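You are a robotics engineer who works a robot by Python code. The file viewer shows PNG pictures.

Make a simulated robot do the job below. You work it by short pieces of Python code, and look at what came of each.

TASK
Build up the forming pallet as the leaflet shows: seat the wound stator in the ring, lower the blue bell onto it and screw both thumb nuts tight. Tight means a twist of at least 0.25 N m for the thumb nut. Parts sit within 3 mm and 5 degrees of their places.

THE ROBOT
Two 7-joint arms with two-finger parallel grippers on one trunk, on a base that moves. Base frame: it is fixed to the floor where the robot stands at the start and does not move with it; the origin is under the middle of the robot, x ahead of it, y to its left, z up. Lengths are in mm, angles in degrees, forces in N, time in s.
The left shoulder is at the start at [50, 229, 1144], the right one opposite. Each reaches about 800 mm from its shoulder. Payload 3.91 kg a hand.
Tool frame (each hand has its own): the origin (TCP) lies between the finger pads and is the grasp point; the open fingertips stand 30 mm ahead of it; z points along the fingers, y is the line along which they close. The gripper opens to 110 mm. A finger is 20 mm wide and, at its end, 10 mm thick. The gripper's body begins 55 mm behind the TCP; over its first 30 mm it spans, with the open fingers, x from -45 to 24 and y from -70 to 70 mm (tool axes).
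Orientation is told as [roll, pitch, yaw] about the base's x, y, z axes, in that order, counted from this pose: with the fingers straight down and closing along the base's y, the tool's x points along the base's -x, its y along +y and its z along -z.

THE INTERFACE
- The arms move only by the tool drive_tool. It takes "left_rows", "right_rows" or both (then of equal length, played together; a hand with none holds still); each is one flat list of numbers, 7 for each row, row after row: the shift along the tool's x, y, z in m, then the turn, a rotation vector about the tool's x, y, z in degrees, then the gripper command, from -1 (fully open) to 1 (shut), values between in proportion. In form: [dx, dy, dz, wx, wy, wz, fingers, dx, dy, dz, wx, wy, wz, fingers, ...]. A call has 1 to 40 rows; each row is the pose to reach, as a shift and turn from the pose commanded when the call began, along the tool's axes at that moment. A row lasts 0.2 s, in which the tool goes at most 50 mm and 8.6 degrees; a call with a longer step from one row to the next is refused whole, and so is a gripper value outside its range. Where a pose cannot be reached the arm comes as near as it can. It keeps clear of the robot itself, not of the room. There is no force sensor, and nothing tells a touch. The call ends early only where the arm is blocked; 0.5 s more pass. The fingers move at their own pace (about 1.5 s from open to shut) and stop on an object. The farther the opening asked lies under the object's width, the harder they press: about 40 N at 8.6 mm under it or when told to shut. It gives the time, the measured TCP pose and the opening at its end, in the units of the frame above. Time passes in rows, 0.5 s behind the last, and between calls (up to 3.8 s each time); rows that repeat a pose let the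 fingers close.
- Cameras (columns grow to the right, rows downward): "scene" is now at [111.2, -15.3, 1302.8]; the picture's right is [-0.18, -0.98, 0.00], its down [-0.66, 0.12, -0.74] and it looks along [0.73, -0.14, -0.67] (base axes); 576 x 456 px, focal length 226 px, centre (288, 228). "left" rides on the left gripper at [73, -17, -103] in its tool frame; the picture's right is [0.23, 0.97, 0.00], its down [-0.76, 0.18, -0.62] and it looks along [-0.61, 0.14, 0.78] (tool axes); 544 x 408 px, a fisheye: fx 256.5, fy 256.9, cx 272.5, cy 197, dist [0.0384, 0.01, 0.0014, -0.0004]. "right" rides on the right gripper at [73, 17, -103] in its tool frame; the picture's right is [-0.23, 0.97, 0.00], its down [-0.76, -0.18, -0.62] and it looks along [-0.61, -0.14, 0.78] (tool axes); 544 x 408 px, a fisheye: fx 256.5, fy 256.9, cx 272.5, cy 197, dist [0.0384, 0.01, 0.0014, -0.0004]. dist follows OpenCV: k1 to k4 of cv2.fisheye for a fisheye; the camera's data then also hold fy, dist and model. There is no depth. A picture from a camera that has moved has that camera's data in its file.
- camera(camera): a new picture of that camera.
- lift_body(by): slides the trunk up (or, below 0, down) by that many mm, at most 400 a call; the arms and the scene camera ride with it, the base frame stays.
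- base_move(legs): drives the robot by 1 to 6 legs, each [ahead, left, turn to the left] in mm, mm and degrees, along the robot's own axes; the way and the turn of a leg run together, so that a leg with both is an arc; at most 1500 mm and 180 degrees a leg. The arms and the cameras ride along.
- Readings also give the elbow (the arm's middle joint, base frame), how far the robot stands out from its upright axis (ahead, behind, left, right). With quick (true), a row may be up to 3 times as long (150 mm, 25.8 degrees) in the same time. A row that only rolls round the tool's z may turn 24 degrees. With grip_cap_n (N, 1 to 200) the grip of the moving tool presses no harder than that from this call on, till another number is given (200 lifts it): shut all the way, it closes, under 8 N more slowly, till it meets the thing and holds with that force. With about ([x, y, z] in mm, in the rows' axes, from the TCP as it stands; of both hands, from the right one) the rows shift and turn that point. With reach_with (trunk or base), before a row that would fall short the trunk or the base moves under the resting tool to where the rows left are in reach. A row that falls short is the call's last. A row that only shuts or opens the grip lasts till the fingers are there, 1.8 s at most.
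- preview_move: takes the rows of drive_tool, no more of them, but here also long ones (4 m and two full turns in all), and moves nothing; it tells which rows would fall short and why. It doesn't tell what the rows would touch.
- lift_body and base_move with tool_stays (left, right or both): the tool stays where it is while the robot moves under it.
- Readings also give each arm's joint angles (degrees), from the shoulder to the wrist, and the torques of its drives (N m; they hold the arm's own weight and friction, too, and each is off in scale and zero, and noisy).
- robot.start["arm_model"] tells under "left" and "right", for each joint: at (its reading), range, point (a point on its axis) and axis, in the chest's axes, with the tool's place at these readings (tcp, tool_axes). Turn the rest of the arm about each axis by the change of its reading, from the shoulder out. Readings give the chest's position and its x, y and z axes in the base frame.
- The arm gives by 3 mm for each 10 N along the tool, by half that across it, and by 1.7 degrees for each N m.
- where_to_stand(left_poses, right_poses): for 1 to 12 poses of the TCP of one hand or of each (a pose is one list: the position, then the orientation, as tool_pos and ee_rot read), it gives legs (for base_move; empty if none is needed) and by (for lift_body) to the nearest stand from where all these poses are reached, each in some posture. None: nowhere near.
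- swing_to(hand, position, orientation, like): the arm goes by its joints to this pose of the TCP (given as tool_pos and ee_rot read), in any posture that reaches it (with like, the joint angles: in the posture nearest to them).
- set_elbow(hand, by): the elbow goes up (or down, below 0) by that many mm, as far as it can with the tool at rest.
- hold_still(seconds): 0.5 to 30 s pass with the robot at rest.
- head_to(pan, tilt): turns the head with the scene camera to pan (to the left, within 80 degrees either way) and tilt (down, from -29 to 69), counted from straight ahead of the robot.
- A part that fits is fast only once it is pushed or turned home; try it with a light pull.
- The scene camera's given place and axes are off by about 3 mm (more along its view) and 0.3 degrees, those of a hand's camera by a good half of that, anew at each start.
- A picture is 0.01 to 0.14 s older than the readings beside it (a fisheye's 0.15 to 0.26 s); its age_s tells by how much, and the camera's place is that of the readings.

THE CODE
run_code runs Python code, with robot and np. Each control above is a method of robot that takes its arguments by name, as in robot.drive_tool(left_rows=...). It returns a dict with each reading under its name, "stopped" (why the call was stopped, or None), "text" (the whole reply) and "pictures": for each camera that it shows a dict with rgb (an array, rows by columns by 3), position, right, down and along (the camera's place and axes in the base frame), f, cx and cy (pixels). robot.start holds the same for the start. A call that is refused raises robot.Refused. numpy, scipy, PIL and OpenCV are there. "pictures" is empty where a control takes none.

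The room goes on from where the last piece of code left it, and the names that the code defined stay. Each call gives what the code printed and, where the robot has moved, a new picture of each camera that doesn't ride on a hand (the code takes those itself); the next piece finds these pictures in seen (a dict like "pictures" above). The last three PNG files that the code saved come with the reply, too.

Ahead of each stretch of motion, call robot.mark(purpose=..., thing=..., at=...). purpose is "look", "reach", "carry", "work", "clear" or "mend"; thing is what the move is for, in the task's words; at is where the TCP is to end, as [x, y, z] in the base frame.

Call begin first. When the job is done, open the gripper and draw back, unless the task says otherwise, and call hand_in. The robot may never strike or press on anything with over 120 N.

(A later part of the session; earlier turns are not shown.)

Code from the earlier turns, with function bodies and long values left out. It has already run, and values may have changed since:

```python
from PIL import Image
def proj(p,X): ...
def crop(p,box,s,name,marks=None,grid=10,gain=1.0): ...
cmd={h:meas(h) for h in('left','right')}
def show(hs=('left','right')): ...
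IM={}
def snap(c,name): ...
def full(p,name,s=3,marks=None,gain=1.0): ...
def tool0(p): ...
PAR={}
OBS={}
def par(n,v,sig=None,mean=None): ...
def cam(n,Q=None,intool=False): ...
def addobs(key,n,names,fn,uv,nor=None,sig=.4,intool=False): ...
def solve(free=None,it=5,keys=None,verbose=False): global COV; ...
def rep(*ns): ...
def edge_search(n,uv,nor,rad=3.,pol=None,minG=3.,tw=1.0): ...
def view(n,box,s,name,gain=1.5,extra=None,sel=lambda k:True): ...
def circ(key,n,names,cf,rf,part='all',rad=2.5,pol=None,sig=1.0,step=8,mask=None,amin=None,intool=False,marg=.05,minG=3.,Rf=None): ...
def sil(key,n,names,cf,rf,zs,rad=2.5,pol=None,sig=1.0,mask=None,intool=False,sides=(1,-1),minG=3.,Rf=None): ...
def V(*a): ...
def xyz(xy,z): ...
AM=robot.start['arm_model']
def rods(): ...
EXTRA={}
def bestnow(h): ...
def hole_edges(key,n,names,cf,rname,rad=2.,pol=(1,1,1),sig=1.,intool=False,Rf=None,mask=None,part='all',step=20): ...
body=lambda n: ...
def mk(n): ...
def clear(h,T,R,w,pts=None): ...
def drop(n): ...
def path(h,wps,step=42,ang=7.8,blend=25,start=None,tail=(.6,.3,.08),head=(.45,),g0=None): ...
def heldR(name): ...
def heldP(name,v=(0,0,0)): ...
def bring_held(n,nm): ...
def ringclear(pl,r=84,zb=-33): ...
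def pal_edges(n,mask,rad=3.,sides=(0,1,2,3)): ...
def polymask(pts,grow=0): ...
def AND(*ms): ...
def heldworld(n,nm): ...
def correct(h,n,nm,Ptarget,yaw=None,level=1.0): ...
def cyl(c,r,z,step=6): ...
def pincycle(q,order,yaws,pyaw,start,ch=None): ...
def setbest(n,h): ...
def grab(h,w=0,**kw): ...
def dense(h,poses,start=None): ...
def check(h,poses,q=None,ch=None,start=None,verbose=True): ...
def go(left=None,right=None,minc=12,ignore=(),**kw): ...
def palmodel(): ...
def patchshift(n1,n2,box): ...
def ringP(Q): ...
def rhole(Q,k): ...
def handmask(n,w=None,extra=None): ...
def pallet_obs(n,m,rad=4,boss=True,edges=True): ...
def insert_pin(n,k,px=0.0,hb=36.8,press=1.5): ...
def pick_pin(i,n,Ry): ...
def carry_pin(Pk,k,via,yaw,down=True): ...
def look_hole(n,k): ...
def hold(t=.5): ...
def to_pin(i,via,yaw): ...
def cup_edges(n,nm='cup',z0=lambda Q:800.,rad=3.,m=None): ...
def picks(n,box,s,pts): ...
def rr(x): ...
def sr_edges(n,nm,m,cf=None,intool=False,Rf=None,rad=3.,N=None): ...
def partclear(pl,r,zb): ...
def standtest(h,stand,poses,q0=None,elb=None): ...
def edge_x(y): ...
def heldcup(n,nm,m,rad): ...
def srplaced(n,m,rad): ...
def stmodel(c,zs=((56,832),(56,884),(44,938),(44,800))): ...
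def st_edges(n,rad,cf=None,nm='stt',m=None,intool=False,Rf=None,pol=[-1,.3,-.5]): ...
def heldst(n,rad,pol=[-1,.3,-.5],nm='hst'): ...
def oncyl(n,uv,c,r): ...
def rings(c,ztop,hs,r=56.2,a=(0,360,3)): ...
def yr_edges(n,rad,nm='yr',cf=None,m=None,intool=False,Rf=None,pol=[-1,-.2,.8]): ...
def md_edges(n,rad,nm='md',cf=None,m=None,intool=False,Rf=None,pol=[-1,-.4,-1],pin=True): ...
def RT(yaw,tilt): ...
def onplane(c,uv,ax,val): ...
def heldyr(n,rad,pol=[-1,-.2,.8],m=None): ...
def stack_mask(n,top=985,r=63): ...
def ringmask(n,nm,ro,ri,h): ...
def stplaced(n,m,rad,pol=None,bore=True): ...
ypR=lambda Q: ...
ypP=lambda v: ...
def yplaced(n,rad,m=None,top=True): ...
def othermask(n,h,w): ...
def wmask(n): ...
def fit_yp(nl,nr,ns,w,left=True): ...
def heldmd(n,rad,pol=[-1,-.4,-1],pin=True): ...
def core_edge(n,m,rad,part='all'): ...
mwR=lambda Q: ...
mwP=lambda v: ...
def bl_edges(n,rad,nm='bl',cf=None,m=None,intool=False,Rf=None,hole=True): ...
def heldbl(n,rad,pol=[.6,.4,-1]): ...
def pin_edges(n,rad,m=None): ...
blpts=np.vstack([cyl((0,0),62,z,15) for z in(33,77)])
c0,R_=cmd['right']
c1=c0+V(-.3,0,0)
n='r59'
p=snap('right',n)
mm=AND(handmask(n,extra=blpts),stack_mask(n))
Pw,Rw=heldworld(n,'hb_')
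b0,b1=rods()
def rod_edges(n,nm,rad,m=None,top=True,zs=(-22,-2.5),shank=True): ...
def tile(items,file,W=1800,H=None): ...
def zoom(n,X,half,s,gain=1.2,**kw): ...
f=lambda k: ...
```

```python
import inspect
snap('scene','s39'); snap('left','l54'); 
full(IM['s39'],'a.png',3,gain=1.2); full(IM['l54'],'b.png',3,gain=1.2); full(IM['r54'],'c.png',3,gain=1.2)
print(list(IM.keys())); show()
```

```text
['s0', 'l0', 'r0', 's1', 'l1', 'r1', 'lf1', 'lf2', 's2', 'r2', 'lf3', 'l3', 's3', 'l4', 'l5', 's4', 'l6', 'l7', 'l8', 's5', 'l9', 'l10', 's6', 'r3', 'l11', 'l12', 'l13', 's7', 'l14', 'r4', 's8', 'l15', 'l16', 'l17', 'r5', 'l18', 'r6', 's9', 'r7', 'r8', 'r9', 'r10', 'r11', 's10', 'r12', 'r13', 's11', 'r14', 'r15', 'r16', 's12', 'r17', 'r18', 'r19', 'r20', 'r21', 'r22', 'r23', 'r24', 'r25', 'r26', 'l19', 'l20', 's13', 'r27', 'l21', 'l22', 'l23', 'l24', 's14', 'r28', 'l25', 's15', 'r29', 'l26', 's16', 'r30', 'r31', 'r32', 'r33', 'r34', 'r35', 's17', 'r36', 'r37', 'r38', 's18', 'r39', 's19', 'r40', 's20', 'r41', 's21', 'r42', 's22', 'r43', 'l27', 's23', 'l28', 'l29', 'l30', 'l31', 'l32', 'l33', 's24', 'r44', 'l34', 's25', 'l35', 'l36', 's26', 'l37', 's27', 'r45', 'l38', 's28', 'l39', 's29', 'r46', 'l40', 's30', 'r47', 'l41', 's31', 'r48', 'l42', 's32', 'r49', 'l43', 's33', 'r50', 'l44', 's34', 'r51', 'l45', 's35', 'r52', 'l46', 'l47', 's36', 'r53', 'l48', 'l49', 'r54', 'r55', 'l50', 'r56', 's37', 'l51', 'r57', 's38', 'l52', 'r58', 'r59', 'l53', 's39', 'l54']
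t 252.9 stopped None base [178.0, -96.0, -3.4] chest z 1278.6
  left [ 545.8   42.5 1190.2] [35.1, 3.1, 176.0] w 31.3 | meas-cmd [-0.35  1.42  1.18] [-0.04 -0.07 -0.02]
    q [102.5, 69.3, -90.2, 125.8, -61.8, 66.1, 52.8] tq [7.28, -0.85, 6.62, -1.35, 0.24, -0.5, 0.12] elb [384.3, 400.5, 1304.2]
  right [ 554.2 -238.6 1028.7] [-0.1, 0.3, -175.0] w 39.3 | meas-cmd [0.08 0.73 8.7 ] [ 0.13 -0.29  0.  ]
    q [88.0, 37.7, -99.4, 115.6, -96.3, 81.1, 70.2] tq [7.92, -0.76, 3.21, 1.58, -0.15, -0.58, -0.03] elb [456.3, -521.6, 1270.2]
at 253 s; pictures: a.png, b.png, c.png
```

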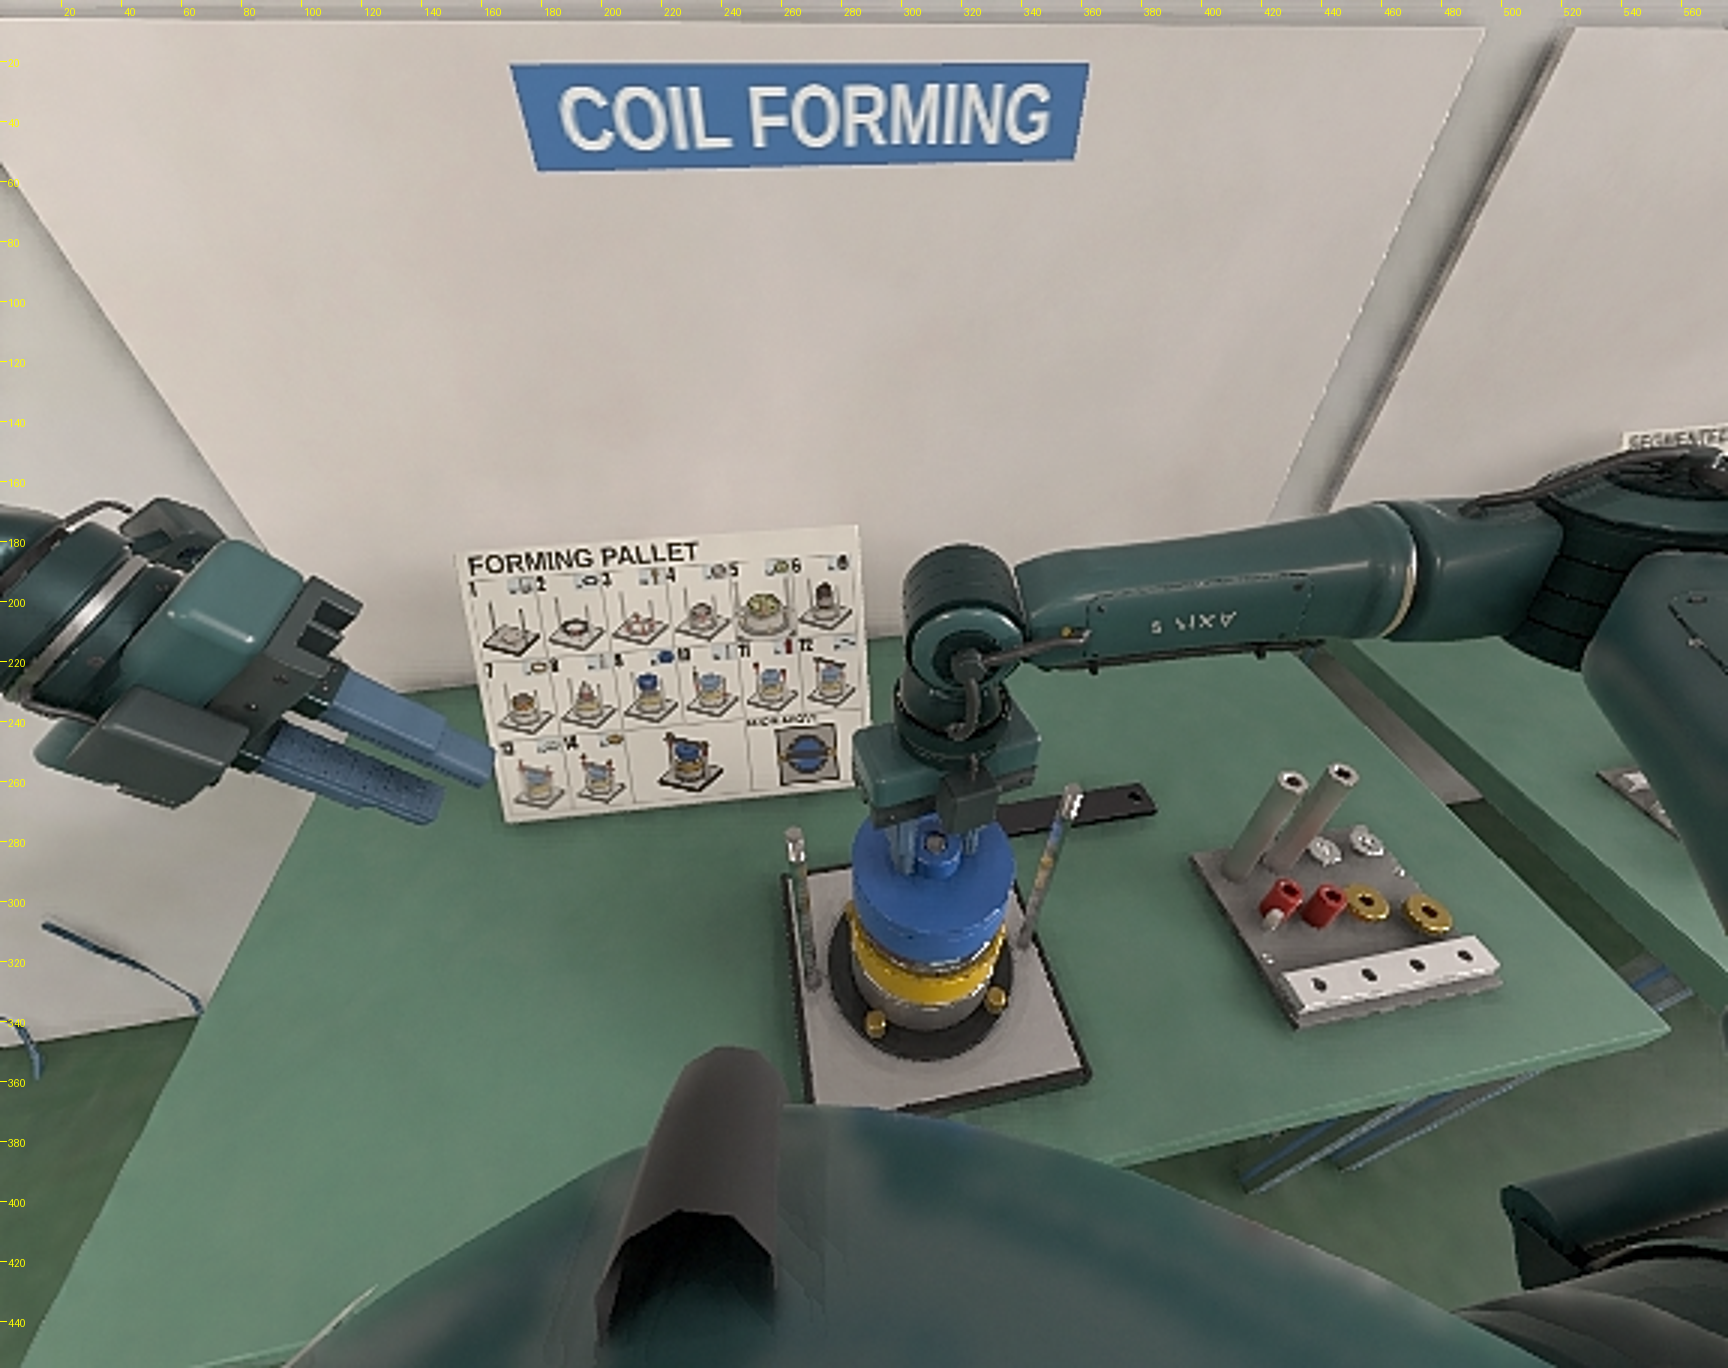

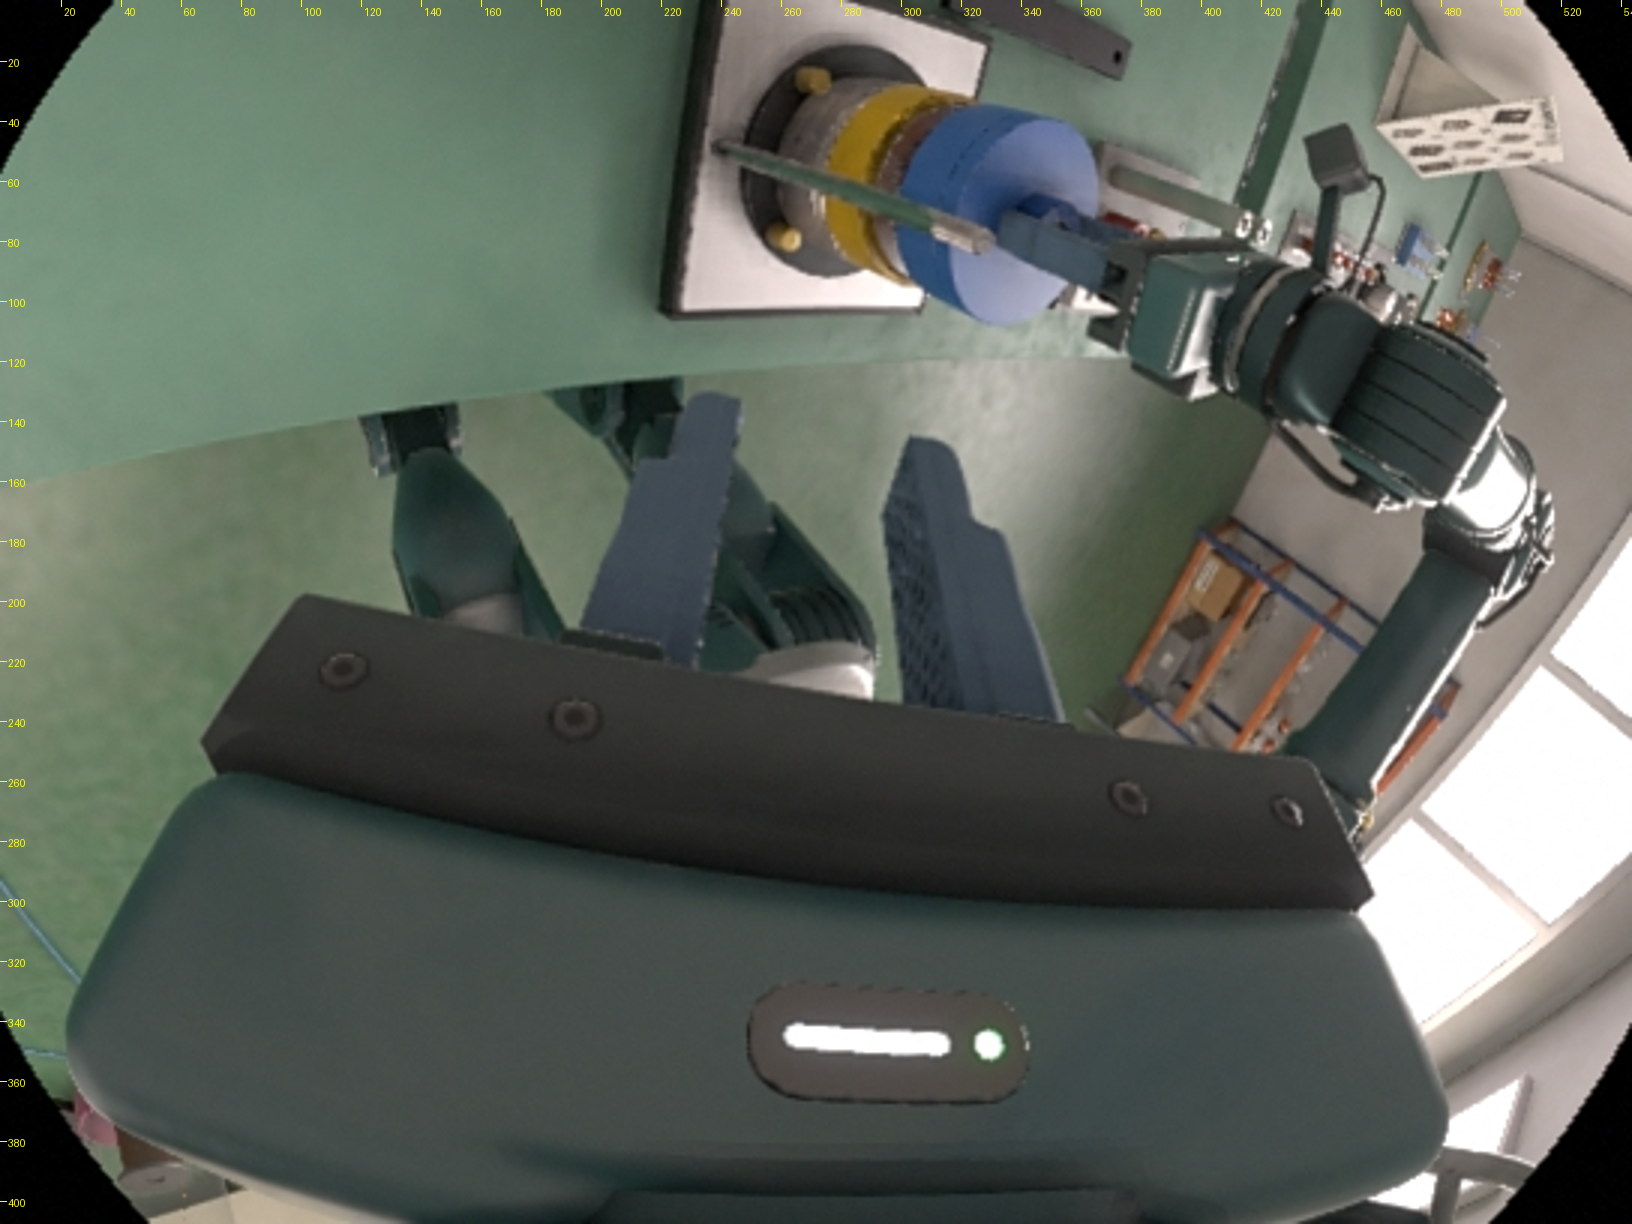

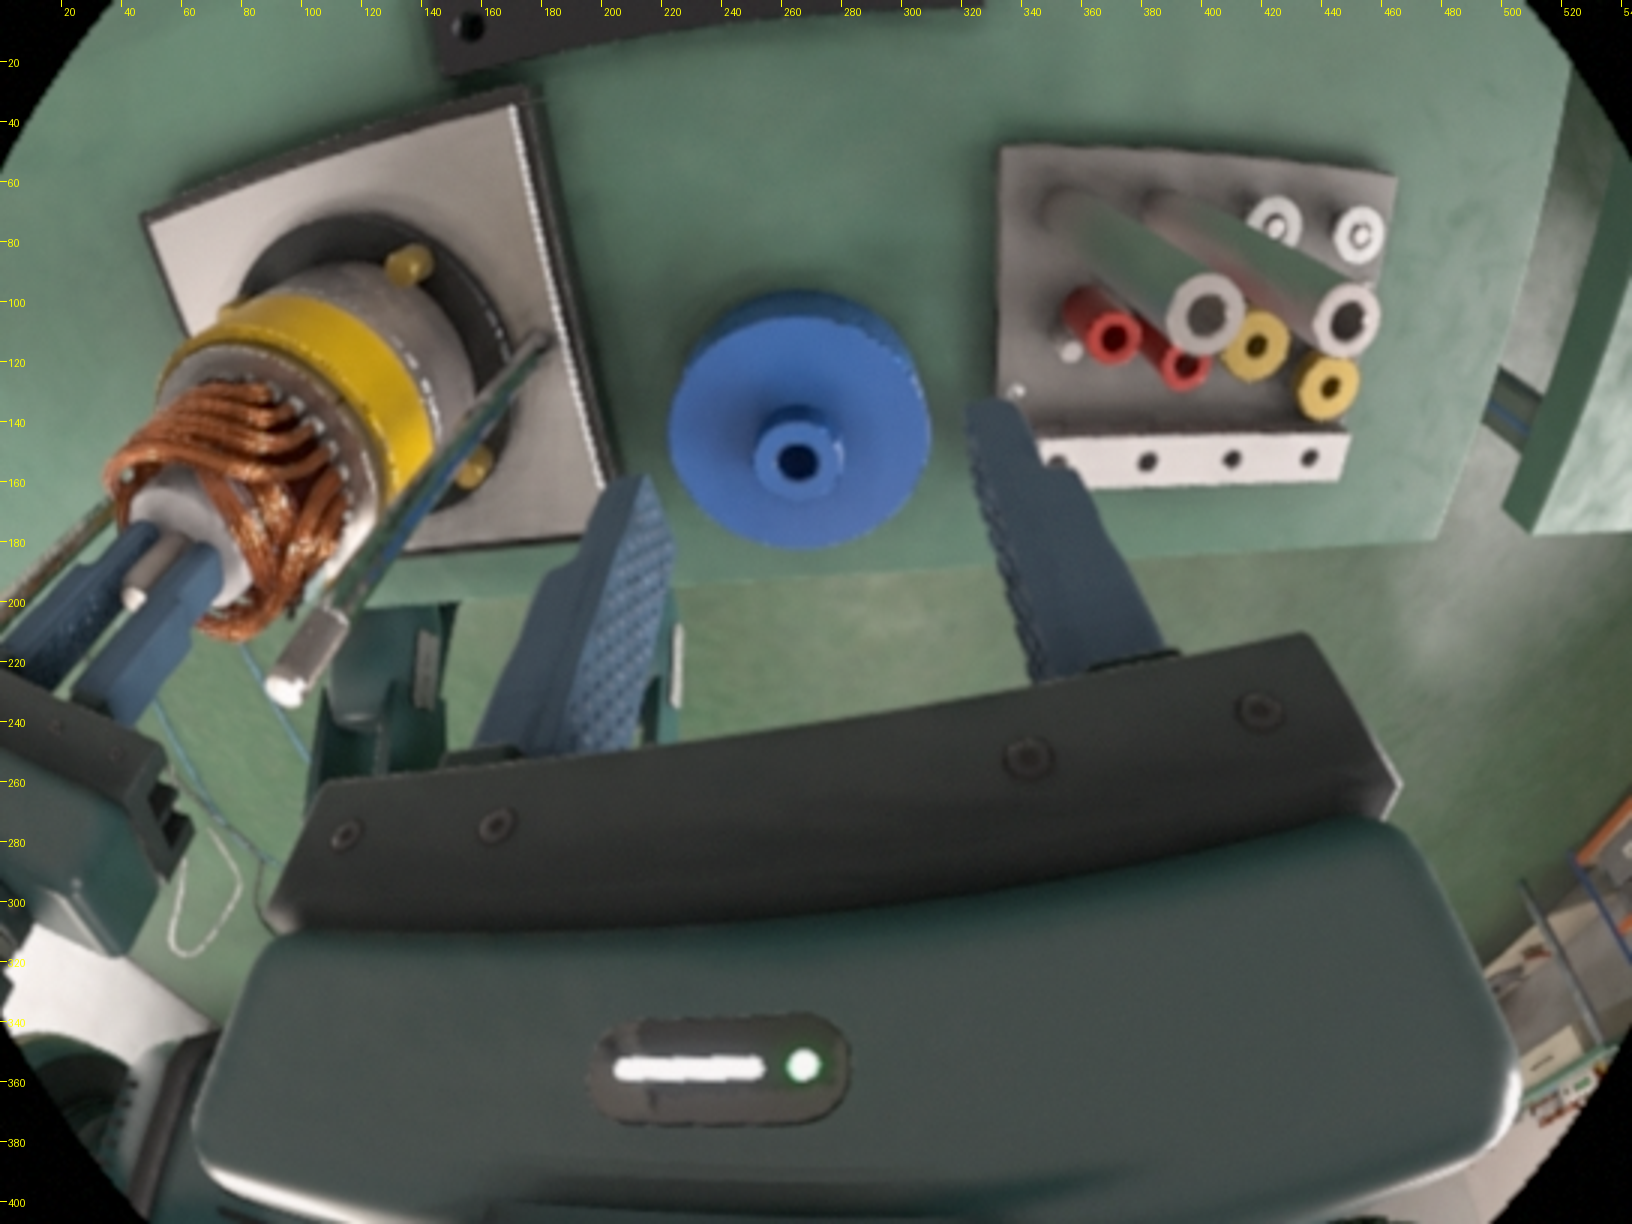

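```python
for n in ['lf1','lf2','lf3']:
    p=IM[n]; print(n,p['cam'],p['position'],p['rgb'].shape)
full(IM['lf1'],'a.png',3); full(IM['lf2'],'b.png',3); full(IM['lf3'],'c.png',3)
```

```text
lf1 left [ 739.4  -44.7 1067. ] (408, 544, 3)
lf2 left [ 713.   -51.4 1023.6] (408, 544, 3)
lf3 left [ 712.9  -51.7 1023.1] (408, 544, 3)
at 253 s; pictures: a.png, b.png, c.png
```

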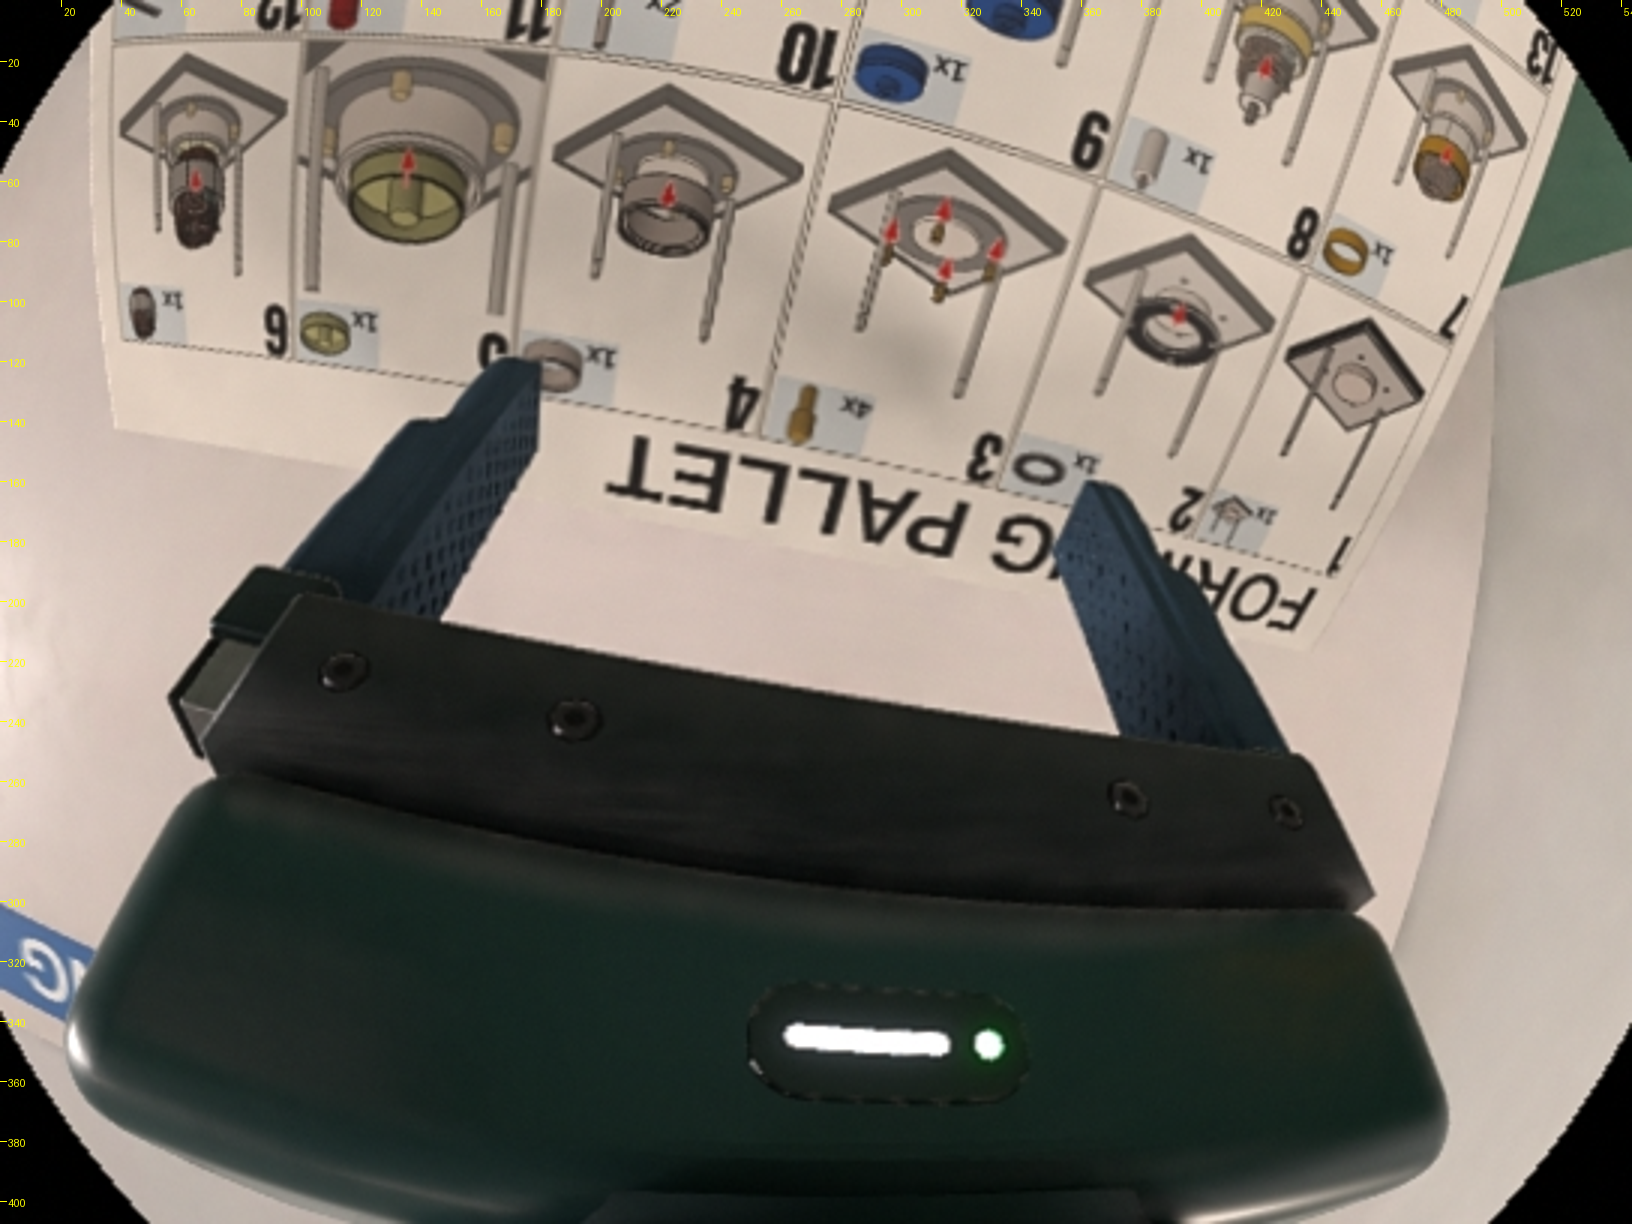

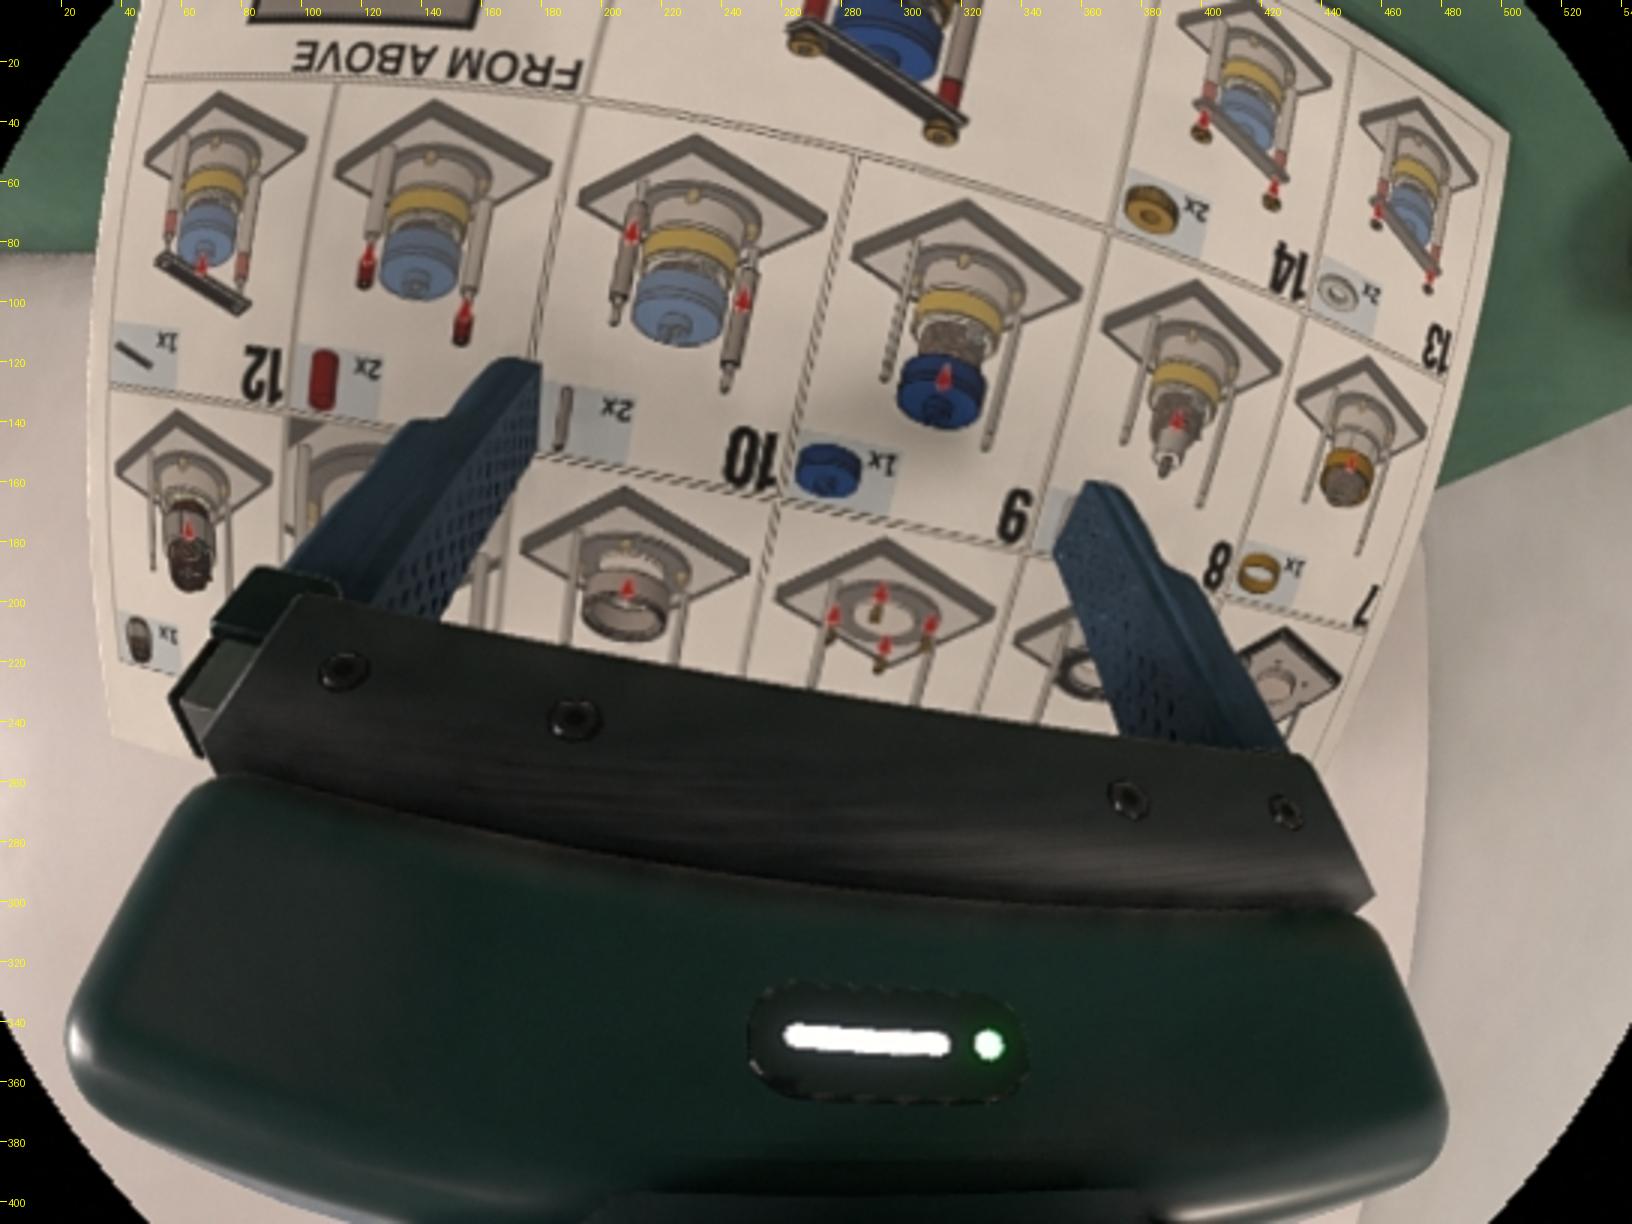

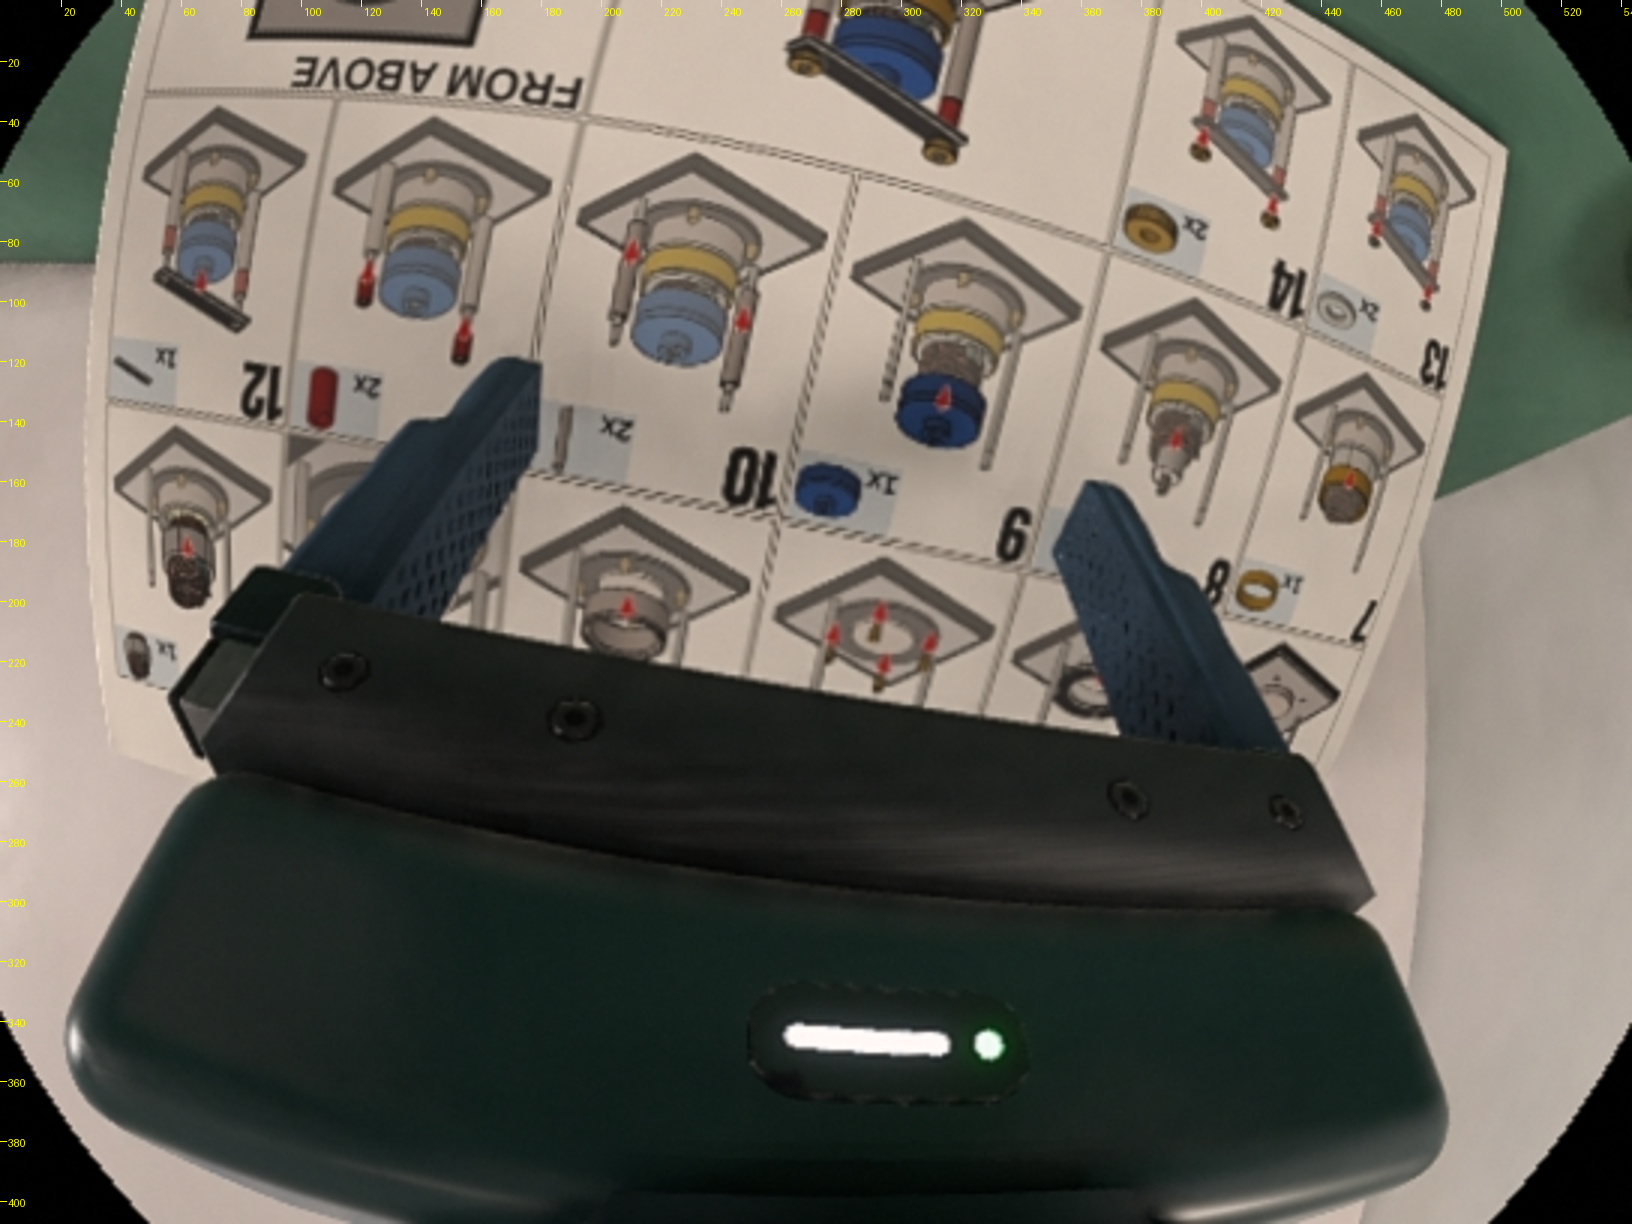

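```python
ims=[]
for n in [k for k in IM if k[0]=='r' and k[1:].isdigit()]:
    c=cam(n); u=proj(c,np.array([PAR['tube0'],PAR['tube1'],PAR['wsh1'],PAR['nut1']])); d=np.linalg.norm(PAR['tube0']-c['position'])
    ok=(u[:,0]>20)&(u[:,0]<524)&(u[:,1]>5)&(u[:,1]<220)
    if ok.any(): print(n,np.round(c['position']),int(d),ok.astype(int),'n_'+n in PAR, IM[n]['base'])
print([k for k in OBS if str(k[0]).startswith('tube')])
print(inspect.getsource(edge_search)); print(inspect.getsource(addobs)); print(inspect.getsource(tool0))
```

```text
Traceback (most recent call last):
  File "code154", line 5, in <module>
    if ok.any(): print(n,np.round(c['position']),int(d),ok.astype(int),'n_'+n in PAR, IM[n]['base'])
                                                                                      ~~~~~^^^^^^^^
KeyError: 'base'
at 253 s; pictures: none, as the robot has not moved
```

```python
for n in [k for k in IM if k[0]=='r' and k[1:].isdigit()]:
    c=cam(n); u=proj(c,np.array([PAR['tube0'],PAR['tube1'],PAR['wsh1'],PAR['nut1']])); d=np.linalg.norm(PAR['tube0']-c['position'])
    ok=(u[:,0]>20)&(u[:,0]<524)&(u[:,1]>5)&(u[:,1]<220)
    if ok.any(): print(n,np.round(c['position']),int(d),ok.astype(int),'n_'+n in PAR, IM[n].get('base'))
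print([k for k in OBS if str(k[0]).startswith('tube')])
```

```text
r0 [ 232. -382. 1190.] 456 [0 0 0 1] True None
r1 [ 403. -553. 1190.] 285 [1 1 1 1] True [176.5, -169.0, -0.5]
r2 [ 403. -553. 1303.] 382 [1 1 1 1] True [176.8, -169.3, -0.5]
r3 [ 403. -553. 1305.] 383 [1 1 1 1] False [176.8, -169.3, -0.5]
r4 [ 403. -554. 1305.] 383 [1 1 1 1] False [176.8, -169.3, -0.5]
r5 [ 403. -554. 1305.] 382 [1 1 1 1] False [176.9, -169.3, -0.5]
r6 [ 404. -553. 1305.] 383 [1 1 1 1] True [176.8, -169.3, -0.5]
r7 [ 439. -500. 1115.] 219 [1 1 1 1] True [176.8, -169.3, -0.5]
r20 [ 472. -608.  995.] 106 [0 0 1 1] True [176.8, -169.3, -0.5]
r24 [ 490. -671.  996.] 122 [0 0 1 1] True [176.8, -169.3, -0.5]
r35 [ 795. -571. 1089.] 258 [0 0 1 1] True [178.1, -213.5, 11.2]
r36 [ 794. -569. 1024.] 233 [0 0 1 0] True [178.0, -213.5, 11.2]
r37 [ 795. -569. 1024.] 233 [0 0 1 0] False [178.0, -213.5, 11.2]
r38 [ 797. -570. 1061.] 247 [0 0 1 0] True [178.0, -213.5, 11.2]
r39 [ 479. -212. 1115.] 413 [0 0 1 0] True [178.1, -213.5, 11.2]
r40 [ 479. -213. 1081.] 401 [0 0 1 0] True [178.0, -213.5, 11.2]
r42 [ 728. -468. 1164.] 283 [1 1 1 1] True [178.0, -213.5, 11.2]
r43 [ 646. -484. 1164.] 239 [1 1 1 1] True [178.0, -96.3, -3.4]
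r44 [ 646. -483. 1164.] 239 [1 1 1 1] False [178.0, -96.0, -3.4]
r45 [ 646. -484. 1164.] 238 [1 1 1 1] True [178.0, -96.0, -3.4]
r46 [ 646. -484. 1164.] 238 [1 1 1 1] True [178.0, -95.9, -3.4]
r47 [ 646. -484. 1163.] 238 [1 1 1 1] True [178.0, -96.0, -3.4]
r48 [ 647. -484. 1163.] 238 [1 1 1 1] True [178.0, -95.9, -3.4]
r49 [ 647. -483. 1164.] 239 [1 1 1 1] False [178.0, -95.9, -3.4]
r50 [ 648. -483. 1164.] 239 [1 1 1 1] False [178.0, -96.0, -3.4]
r51 [ 645. -483. 1164.] 238 [1 1 1 1] False [177.9, -96.0, -3.4]
r52 [ 645. -483. 1164.] 239 [1 1 1 1] True [178.0, -96.0, -3.4]
r53 [ 645. -483. 1164.] 239 [1 1 1 1] True [178.0, -96.0, -3.4]
r54 [ 645. -483. 1164.] 239 [1 1 1 1] True [178.0, -95.9, -3.4]
r56 [ 561. -465. 1079.] 168 [1 0 1 1] True [178.0, -96.0, -3.4]
[('tube0', 'r1'), ('tube0', 's1'), ('tube0', 'r2'), ('tube1', 'r1'), ('tube1', 's1'), ('tube1', 'r2')]
at 253 s; pictures: none, as the robot has not moved
```

```python
par('tbd',[11.5,6.4],[2,2])
for k in('tube0','tube1'): par(k,PAR[k],[3,3,3])
def tube_top(nm,n,rad=2.5,mask=None,step=12,intool=False):
    circ((nm,'o'),n,[nm,'tbd'],lambda Q:Q[nm][:3],lambda Q:Q['tbd'][0],'all',rad,pol=[-1,-1,-1],mask=mask,step=step,minG=8,intool=intool)
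    circ((nm,'i'),n,[nm,'tbd'],lambda Q:Q[nm][:3],lambda Q:Q['tbd'][1],'all',rad,pol=[1,1,1],mask=mask,step=step*1.5,minG=8,intool=intool)
pics=['r7','r42','r43','r54','r1']
for rad in(3,2):
    for n in pics:
        for k in('tube0','tube1'): tube_top(k,n,rad,body(n))
    solve(['tube0','tube1','tbd']+['n_'+n for n in pics])
rep('tube0','tube1','tbd')
tile([zoom(n,(PAR['tube0']+PAR['tube1'])/2,48,6,sel=lambda k:str(k[0]).find('tube')>=0) for n in pics+['r56']],'a.png')
```

```text
tube0 [ 570.58 -585.24  960.88] +- [0.19 0.2  0.32]
tube1 [ 567.43 -635.44  960.86] +- [0.22 0.27 0.35]
tbd [12.46  6.39] +- [0.09 0.11]
at 253 s; pictures: a.png
```

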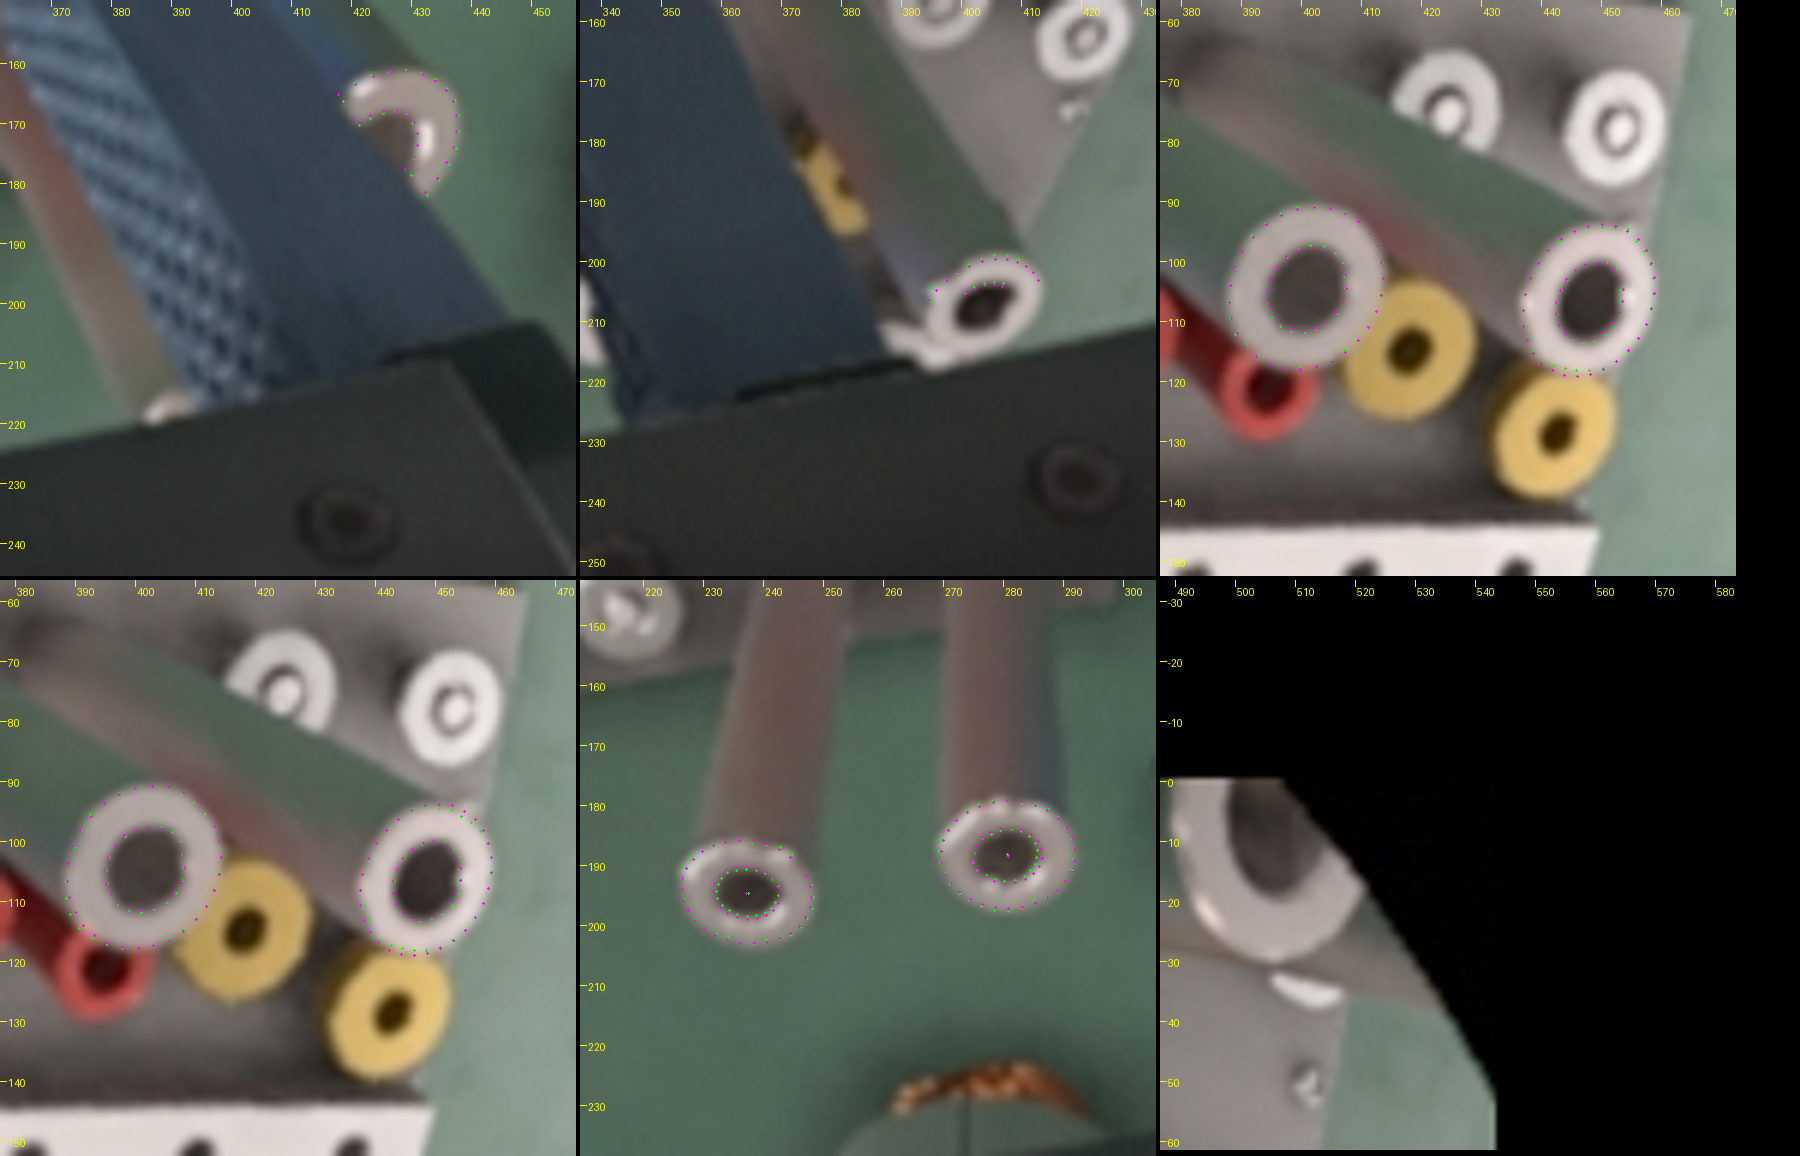

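```python
EXTRA['stack']=(553.6,-239.2,860,935,62); EXTRA['knob']=(553.6,-239.2,990,996,20)
T0=PAR['tube0'].copy(); T1=PAR['tube1'].copy(); RLt=PAR['rodL'].copy(); RRt=PAR['rodR'].copy()
sv={k:EXTRA.pop(k) for k in('tube0','tube1')}
for yaw,tilt in((-183.5,30),(-183.5,35),(-170,33),(-160,33),(-145,33),(-200,33)):
    R=RT(yaw,tilt); tp=lambda top:top-V(0,0,20)-R@V(0,0,18)
    poses=[(V(554,-239,1112),cmd['right'][1],40),(tp(T0)+V(0,0,60),R,40),(tp(T0),R,40),(tp(xyz(T0,1215)),R,24),(tp(RLt+V(0,0,158)),R,24),(tp(xyz(RLt,973)),R,24),(tp(RRt+V(0,0,158)),R,24),(tp(xyz(RRt,973)),R,24)]
    print(yaw,tilt,standtest('right',(178,-96,-3.4,1279),poses))
    print('   ',clear('right',*poses[5]),clear('right',*poses[7]))
EXTRA.update(sv)
print(AM['right']['range'], cam('s39')['position'], cam('l54')['position'])
```

```text
-183.5 30 [(np.float64(0.0), 26, 6, 214, 261, 116, 1306), (np.float64(0.0), 31, 4, 246, 344, 112, 1274), (np.float64(0.0), 36, 4, 224, 344, 107, 1268), (np.float64(0.0), 31, 4, 372, 344, 112, 1280), (np.float64(0.0), 17, 6, 281, 261, 123, 1362), (np.float64(0.0), 25, 4, 93, 136, 118, 1230), (np.float64(0.0), 4, 4, 298, 334, 139, 1343), (np.float64(0.0), 9, 4, 93, 294, 134, 1249)]
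    {'body': 7, 'wrist': 20, 'cam': 27, 'fing': 6} {'body': 7, 'wrist': 20, 'cam': 27, 'fing': 7}
-183.5 35 [(np.float64(0.0), 26, 6, 214, 261, 116, 1306), (np.float64(0.0), 29, 4, 246, 344, 114, 1275), (np.float64(0.0), 34, 3, 226, 344, 109, 1269), (np.float64(0.0), 28, 4, 367, 344, 115, 1277), (np.float64(0.0), 14, 6, 273, 254, 125, 1354), (np.float64(0.0), 19, 5, 100, 127, 120, 1221), (np.float64(0.0), 1, 4, 293, 335, 142, 1340), (np.float64(0.0), 4, 5, 100, 294, 135, 1244)]
    {'body': 14, 'wrist': 29, 'cam': 28, 'fing': 6} {'body': 13, 'wrist': 29, 'cam': 28, 'fing': 7}
-170 33 [(np.float64(0.0), 26, 6, 214, 261, 116, 1306), (np.float64(0.0), 34, 4, 268, 344, 109, 1275), (np.float64(0.0), 36, 3, 249, 344, 104, 1269), (np.float64(0.0), 33, 4, 385, 344, 110, 1278), (np.float64(0.0), 16, 4, 276, 262, 127, 1352), (np.float64(0.0), 16, 5, 97, 140, 122, 1216), (np.float64(0.0), 3, 4, 295, 339, 140, 1327), (np.float64(0.0), 9, 4, 97, 311, 134, 1248)]
    {'body': 11, 'wrist': 25, 'cam': 27, 'fing': 6} {'body': 11, 'wrist': 25, 'cam': 27, 'fing': 7}
-160 33 [(np.float64(0.0), 26, 6, 214, 261, 116, 1306), (np.float64(0.0), 38, 4, 283, 344, 105, 1275), (np.float64(0.0), 36, 3, 266, 344, 100, 1269), (np.float64(0.0), 38, 4, 396, 344, 105, 1279), (np.float64(0.0), 14, 4, 276, 266, 129, 1348), (np.float64(0.0), 15, 5, 97, 152, 123, 1210), (np.float64(0.0), 4, 4, 295, 340, 139, 1318), (np.float64(0.0), 10, 4, 97, 319, 133, 1251)]
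    {'body': 5, 'wrist': 25, 'cam': 27, 'fing': 7} {'body': 11, 'wrist': 25, 'cam': 27, 'fing': 6}
-145 33 [(np.float64(0.0), 26, 6, 214, 261, 116, 1306), (np.float64(0.0), 44, 3, 304, 344, 97, 1274), (np.float64(0.0), 38, 3, 287, 343, 92, 1267), (np.float64(0.0), 35, 6, 410, 344, 98, 1281), (np.float64(0.0), 14, 4, 276, 275, 129, 1344), (np.float64(0.0), 17, 5, 96, 173, 124, 1205), (np.float64(0.0), 8, 4, 295, 341, 135, 1309), (np.float64(0.0), 14, 4, 97, 326, 129, 1255)]
    {'body': -12, 'wrist': 25, 'cam': 27, 'fing': 7} {'body': 11, 'wrist': 25, 'cam': 28, 'fing': 6}
-200 33 [(np.float64(0.0), 26, 6, 214, 261, 116, 1306), (np.float64(0.0), 26, 4, 217, 344, 117, 1273), (np.float64(0.0), 24, 5, 194, 343, 112, 1266), (np.float64(0.0), 25, 4, 350, 344, 118, 1280), (np.float64(0.0), 8, 6, 278, 254, 119, 1364), (np.float64(0.0), 23, 6, 94, 127, 114, 1233), (np.float64(0.0), 4, 4, 295, 329, 139, 1358), (np.float64(0.0), 10, 4, 97, 269, 133, 1247)]
    {'body': 11, 'wrist': 26, 'cam': 27, 'fing': 6} {'body': 10, 'wrist': 25, 'cam': 27, 'fing': 6}
[[-66.0, 170.0], [-23.0, 147.0], [-147.0, 147.0], [2.0, 144.0], [-164.0, 164.0], [-115.0, 115.0], [-172.0, 172.0]] [ 288.09 -119.98 1434.92] [ 618.82  110.9  1270.88]
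at 253 s; pictures: none, as the robot has not moved
```

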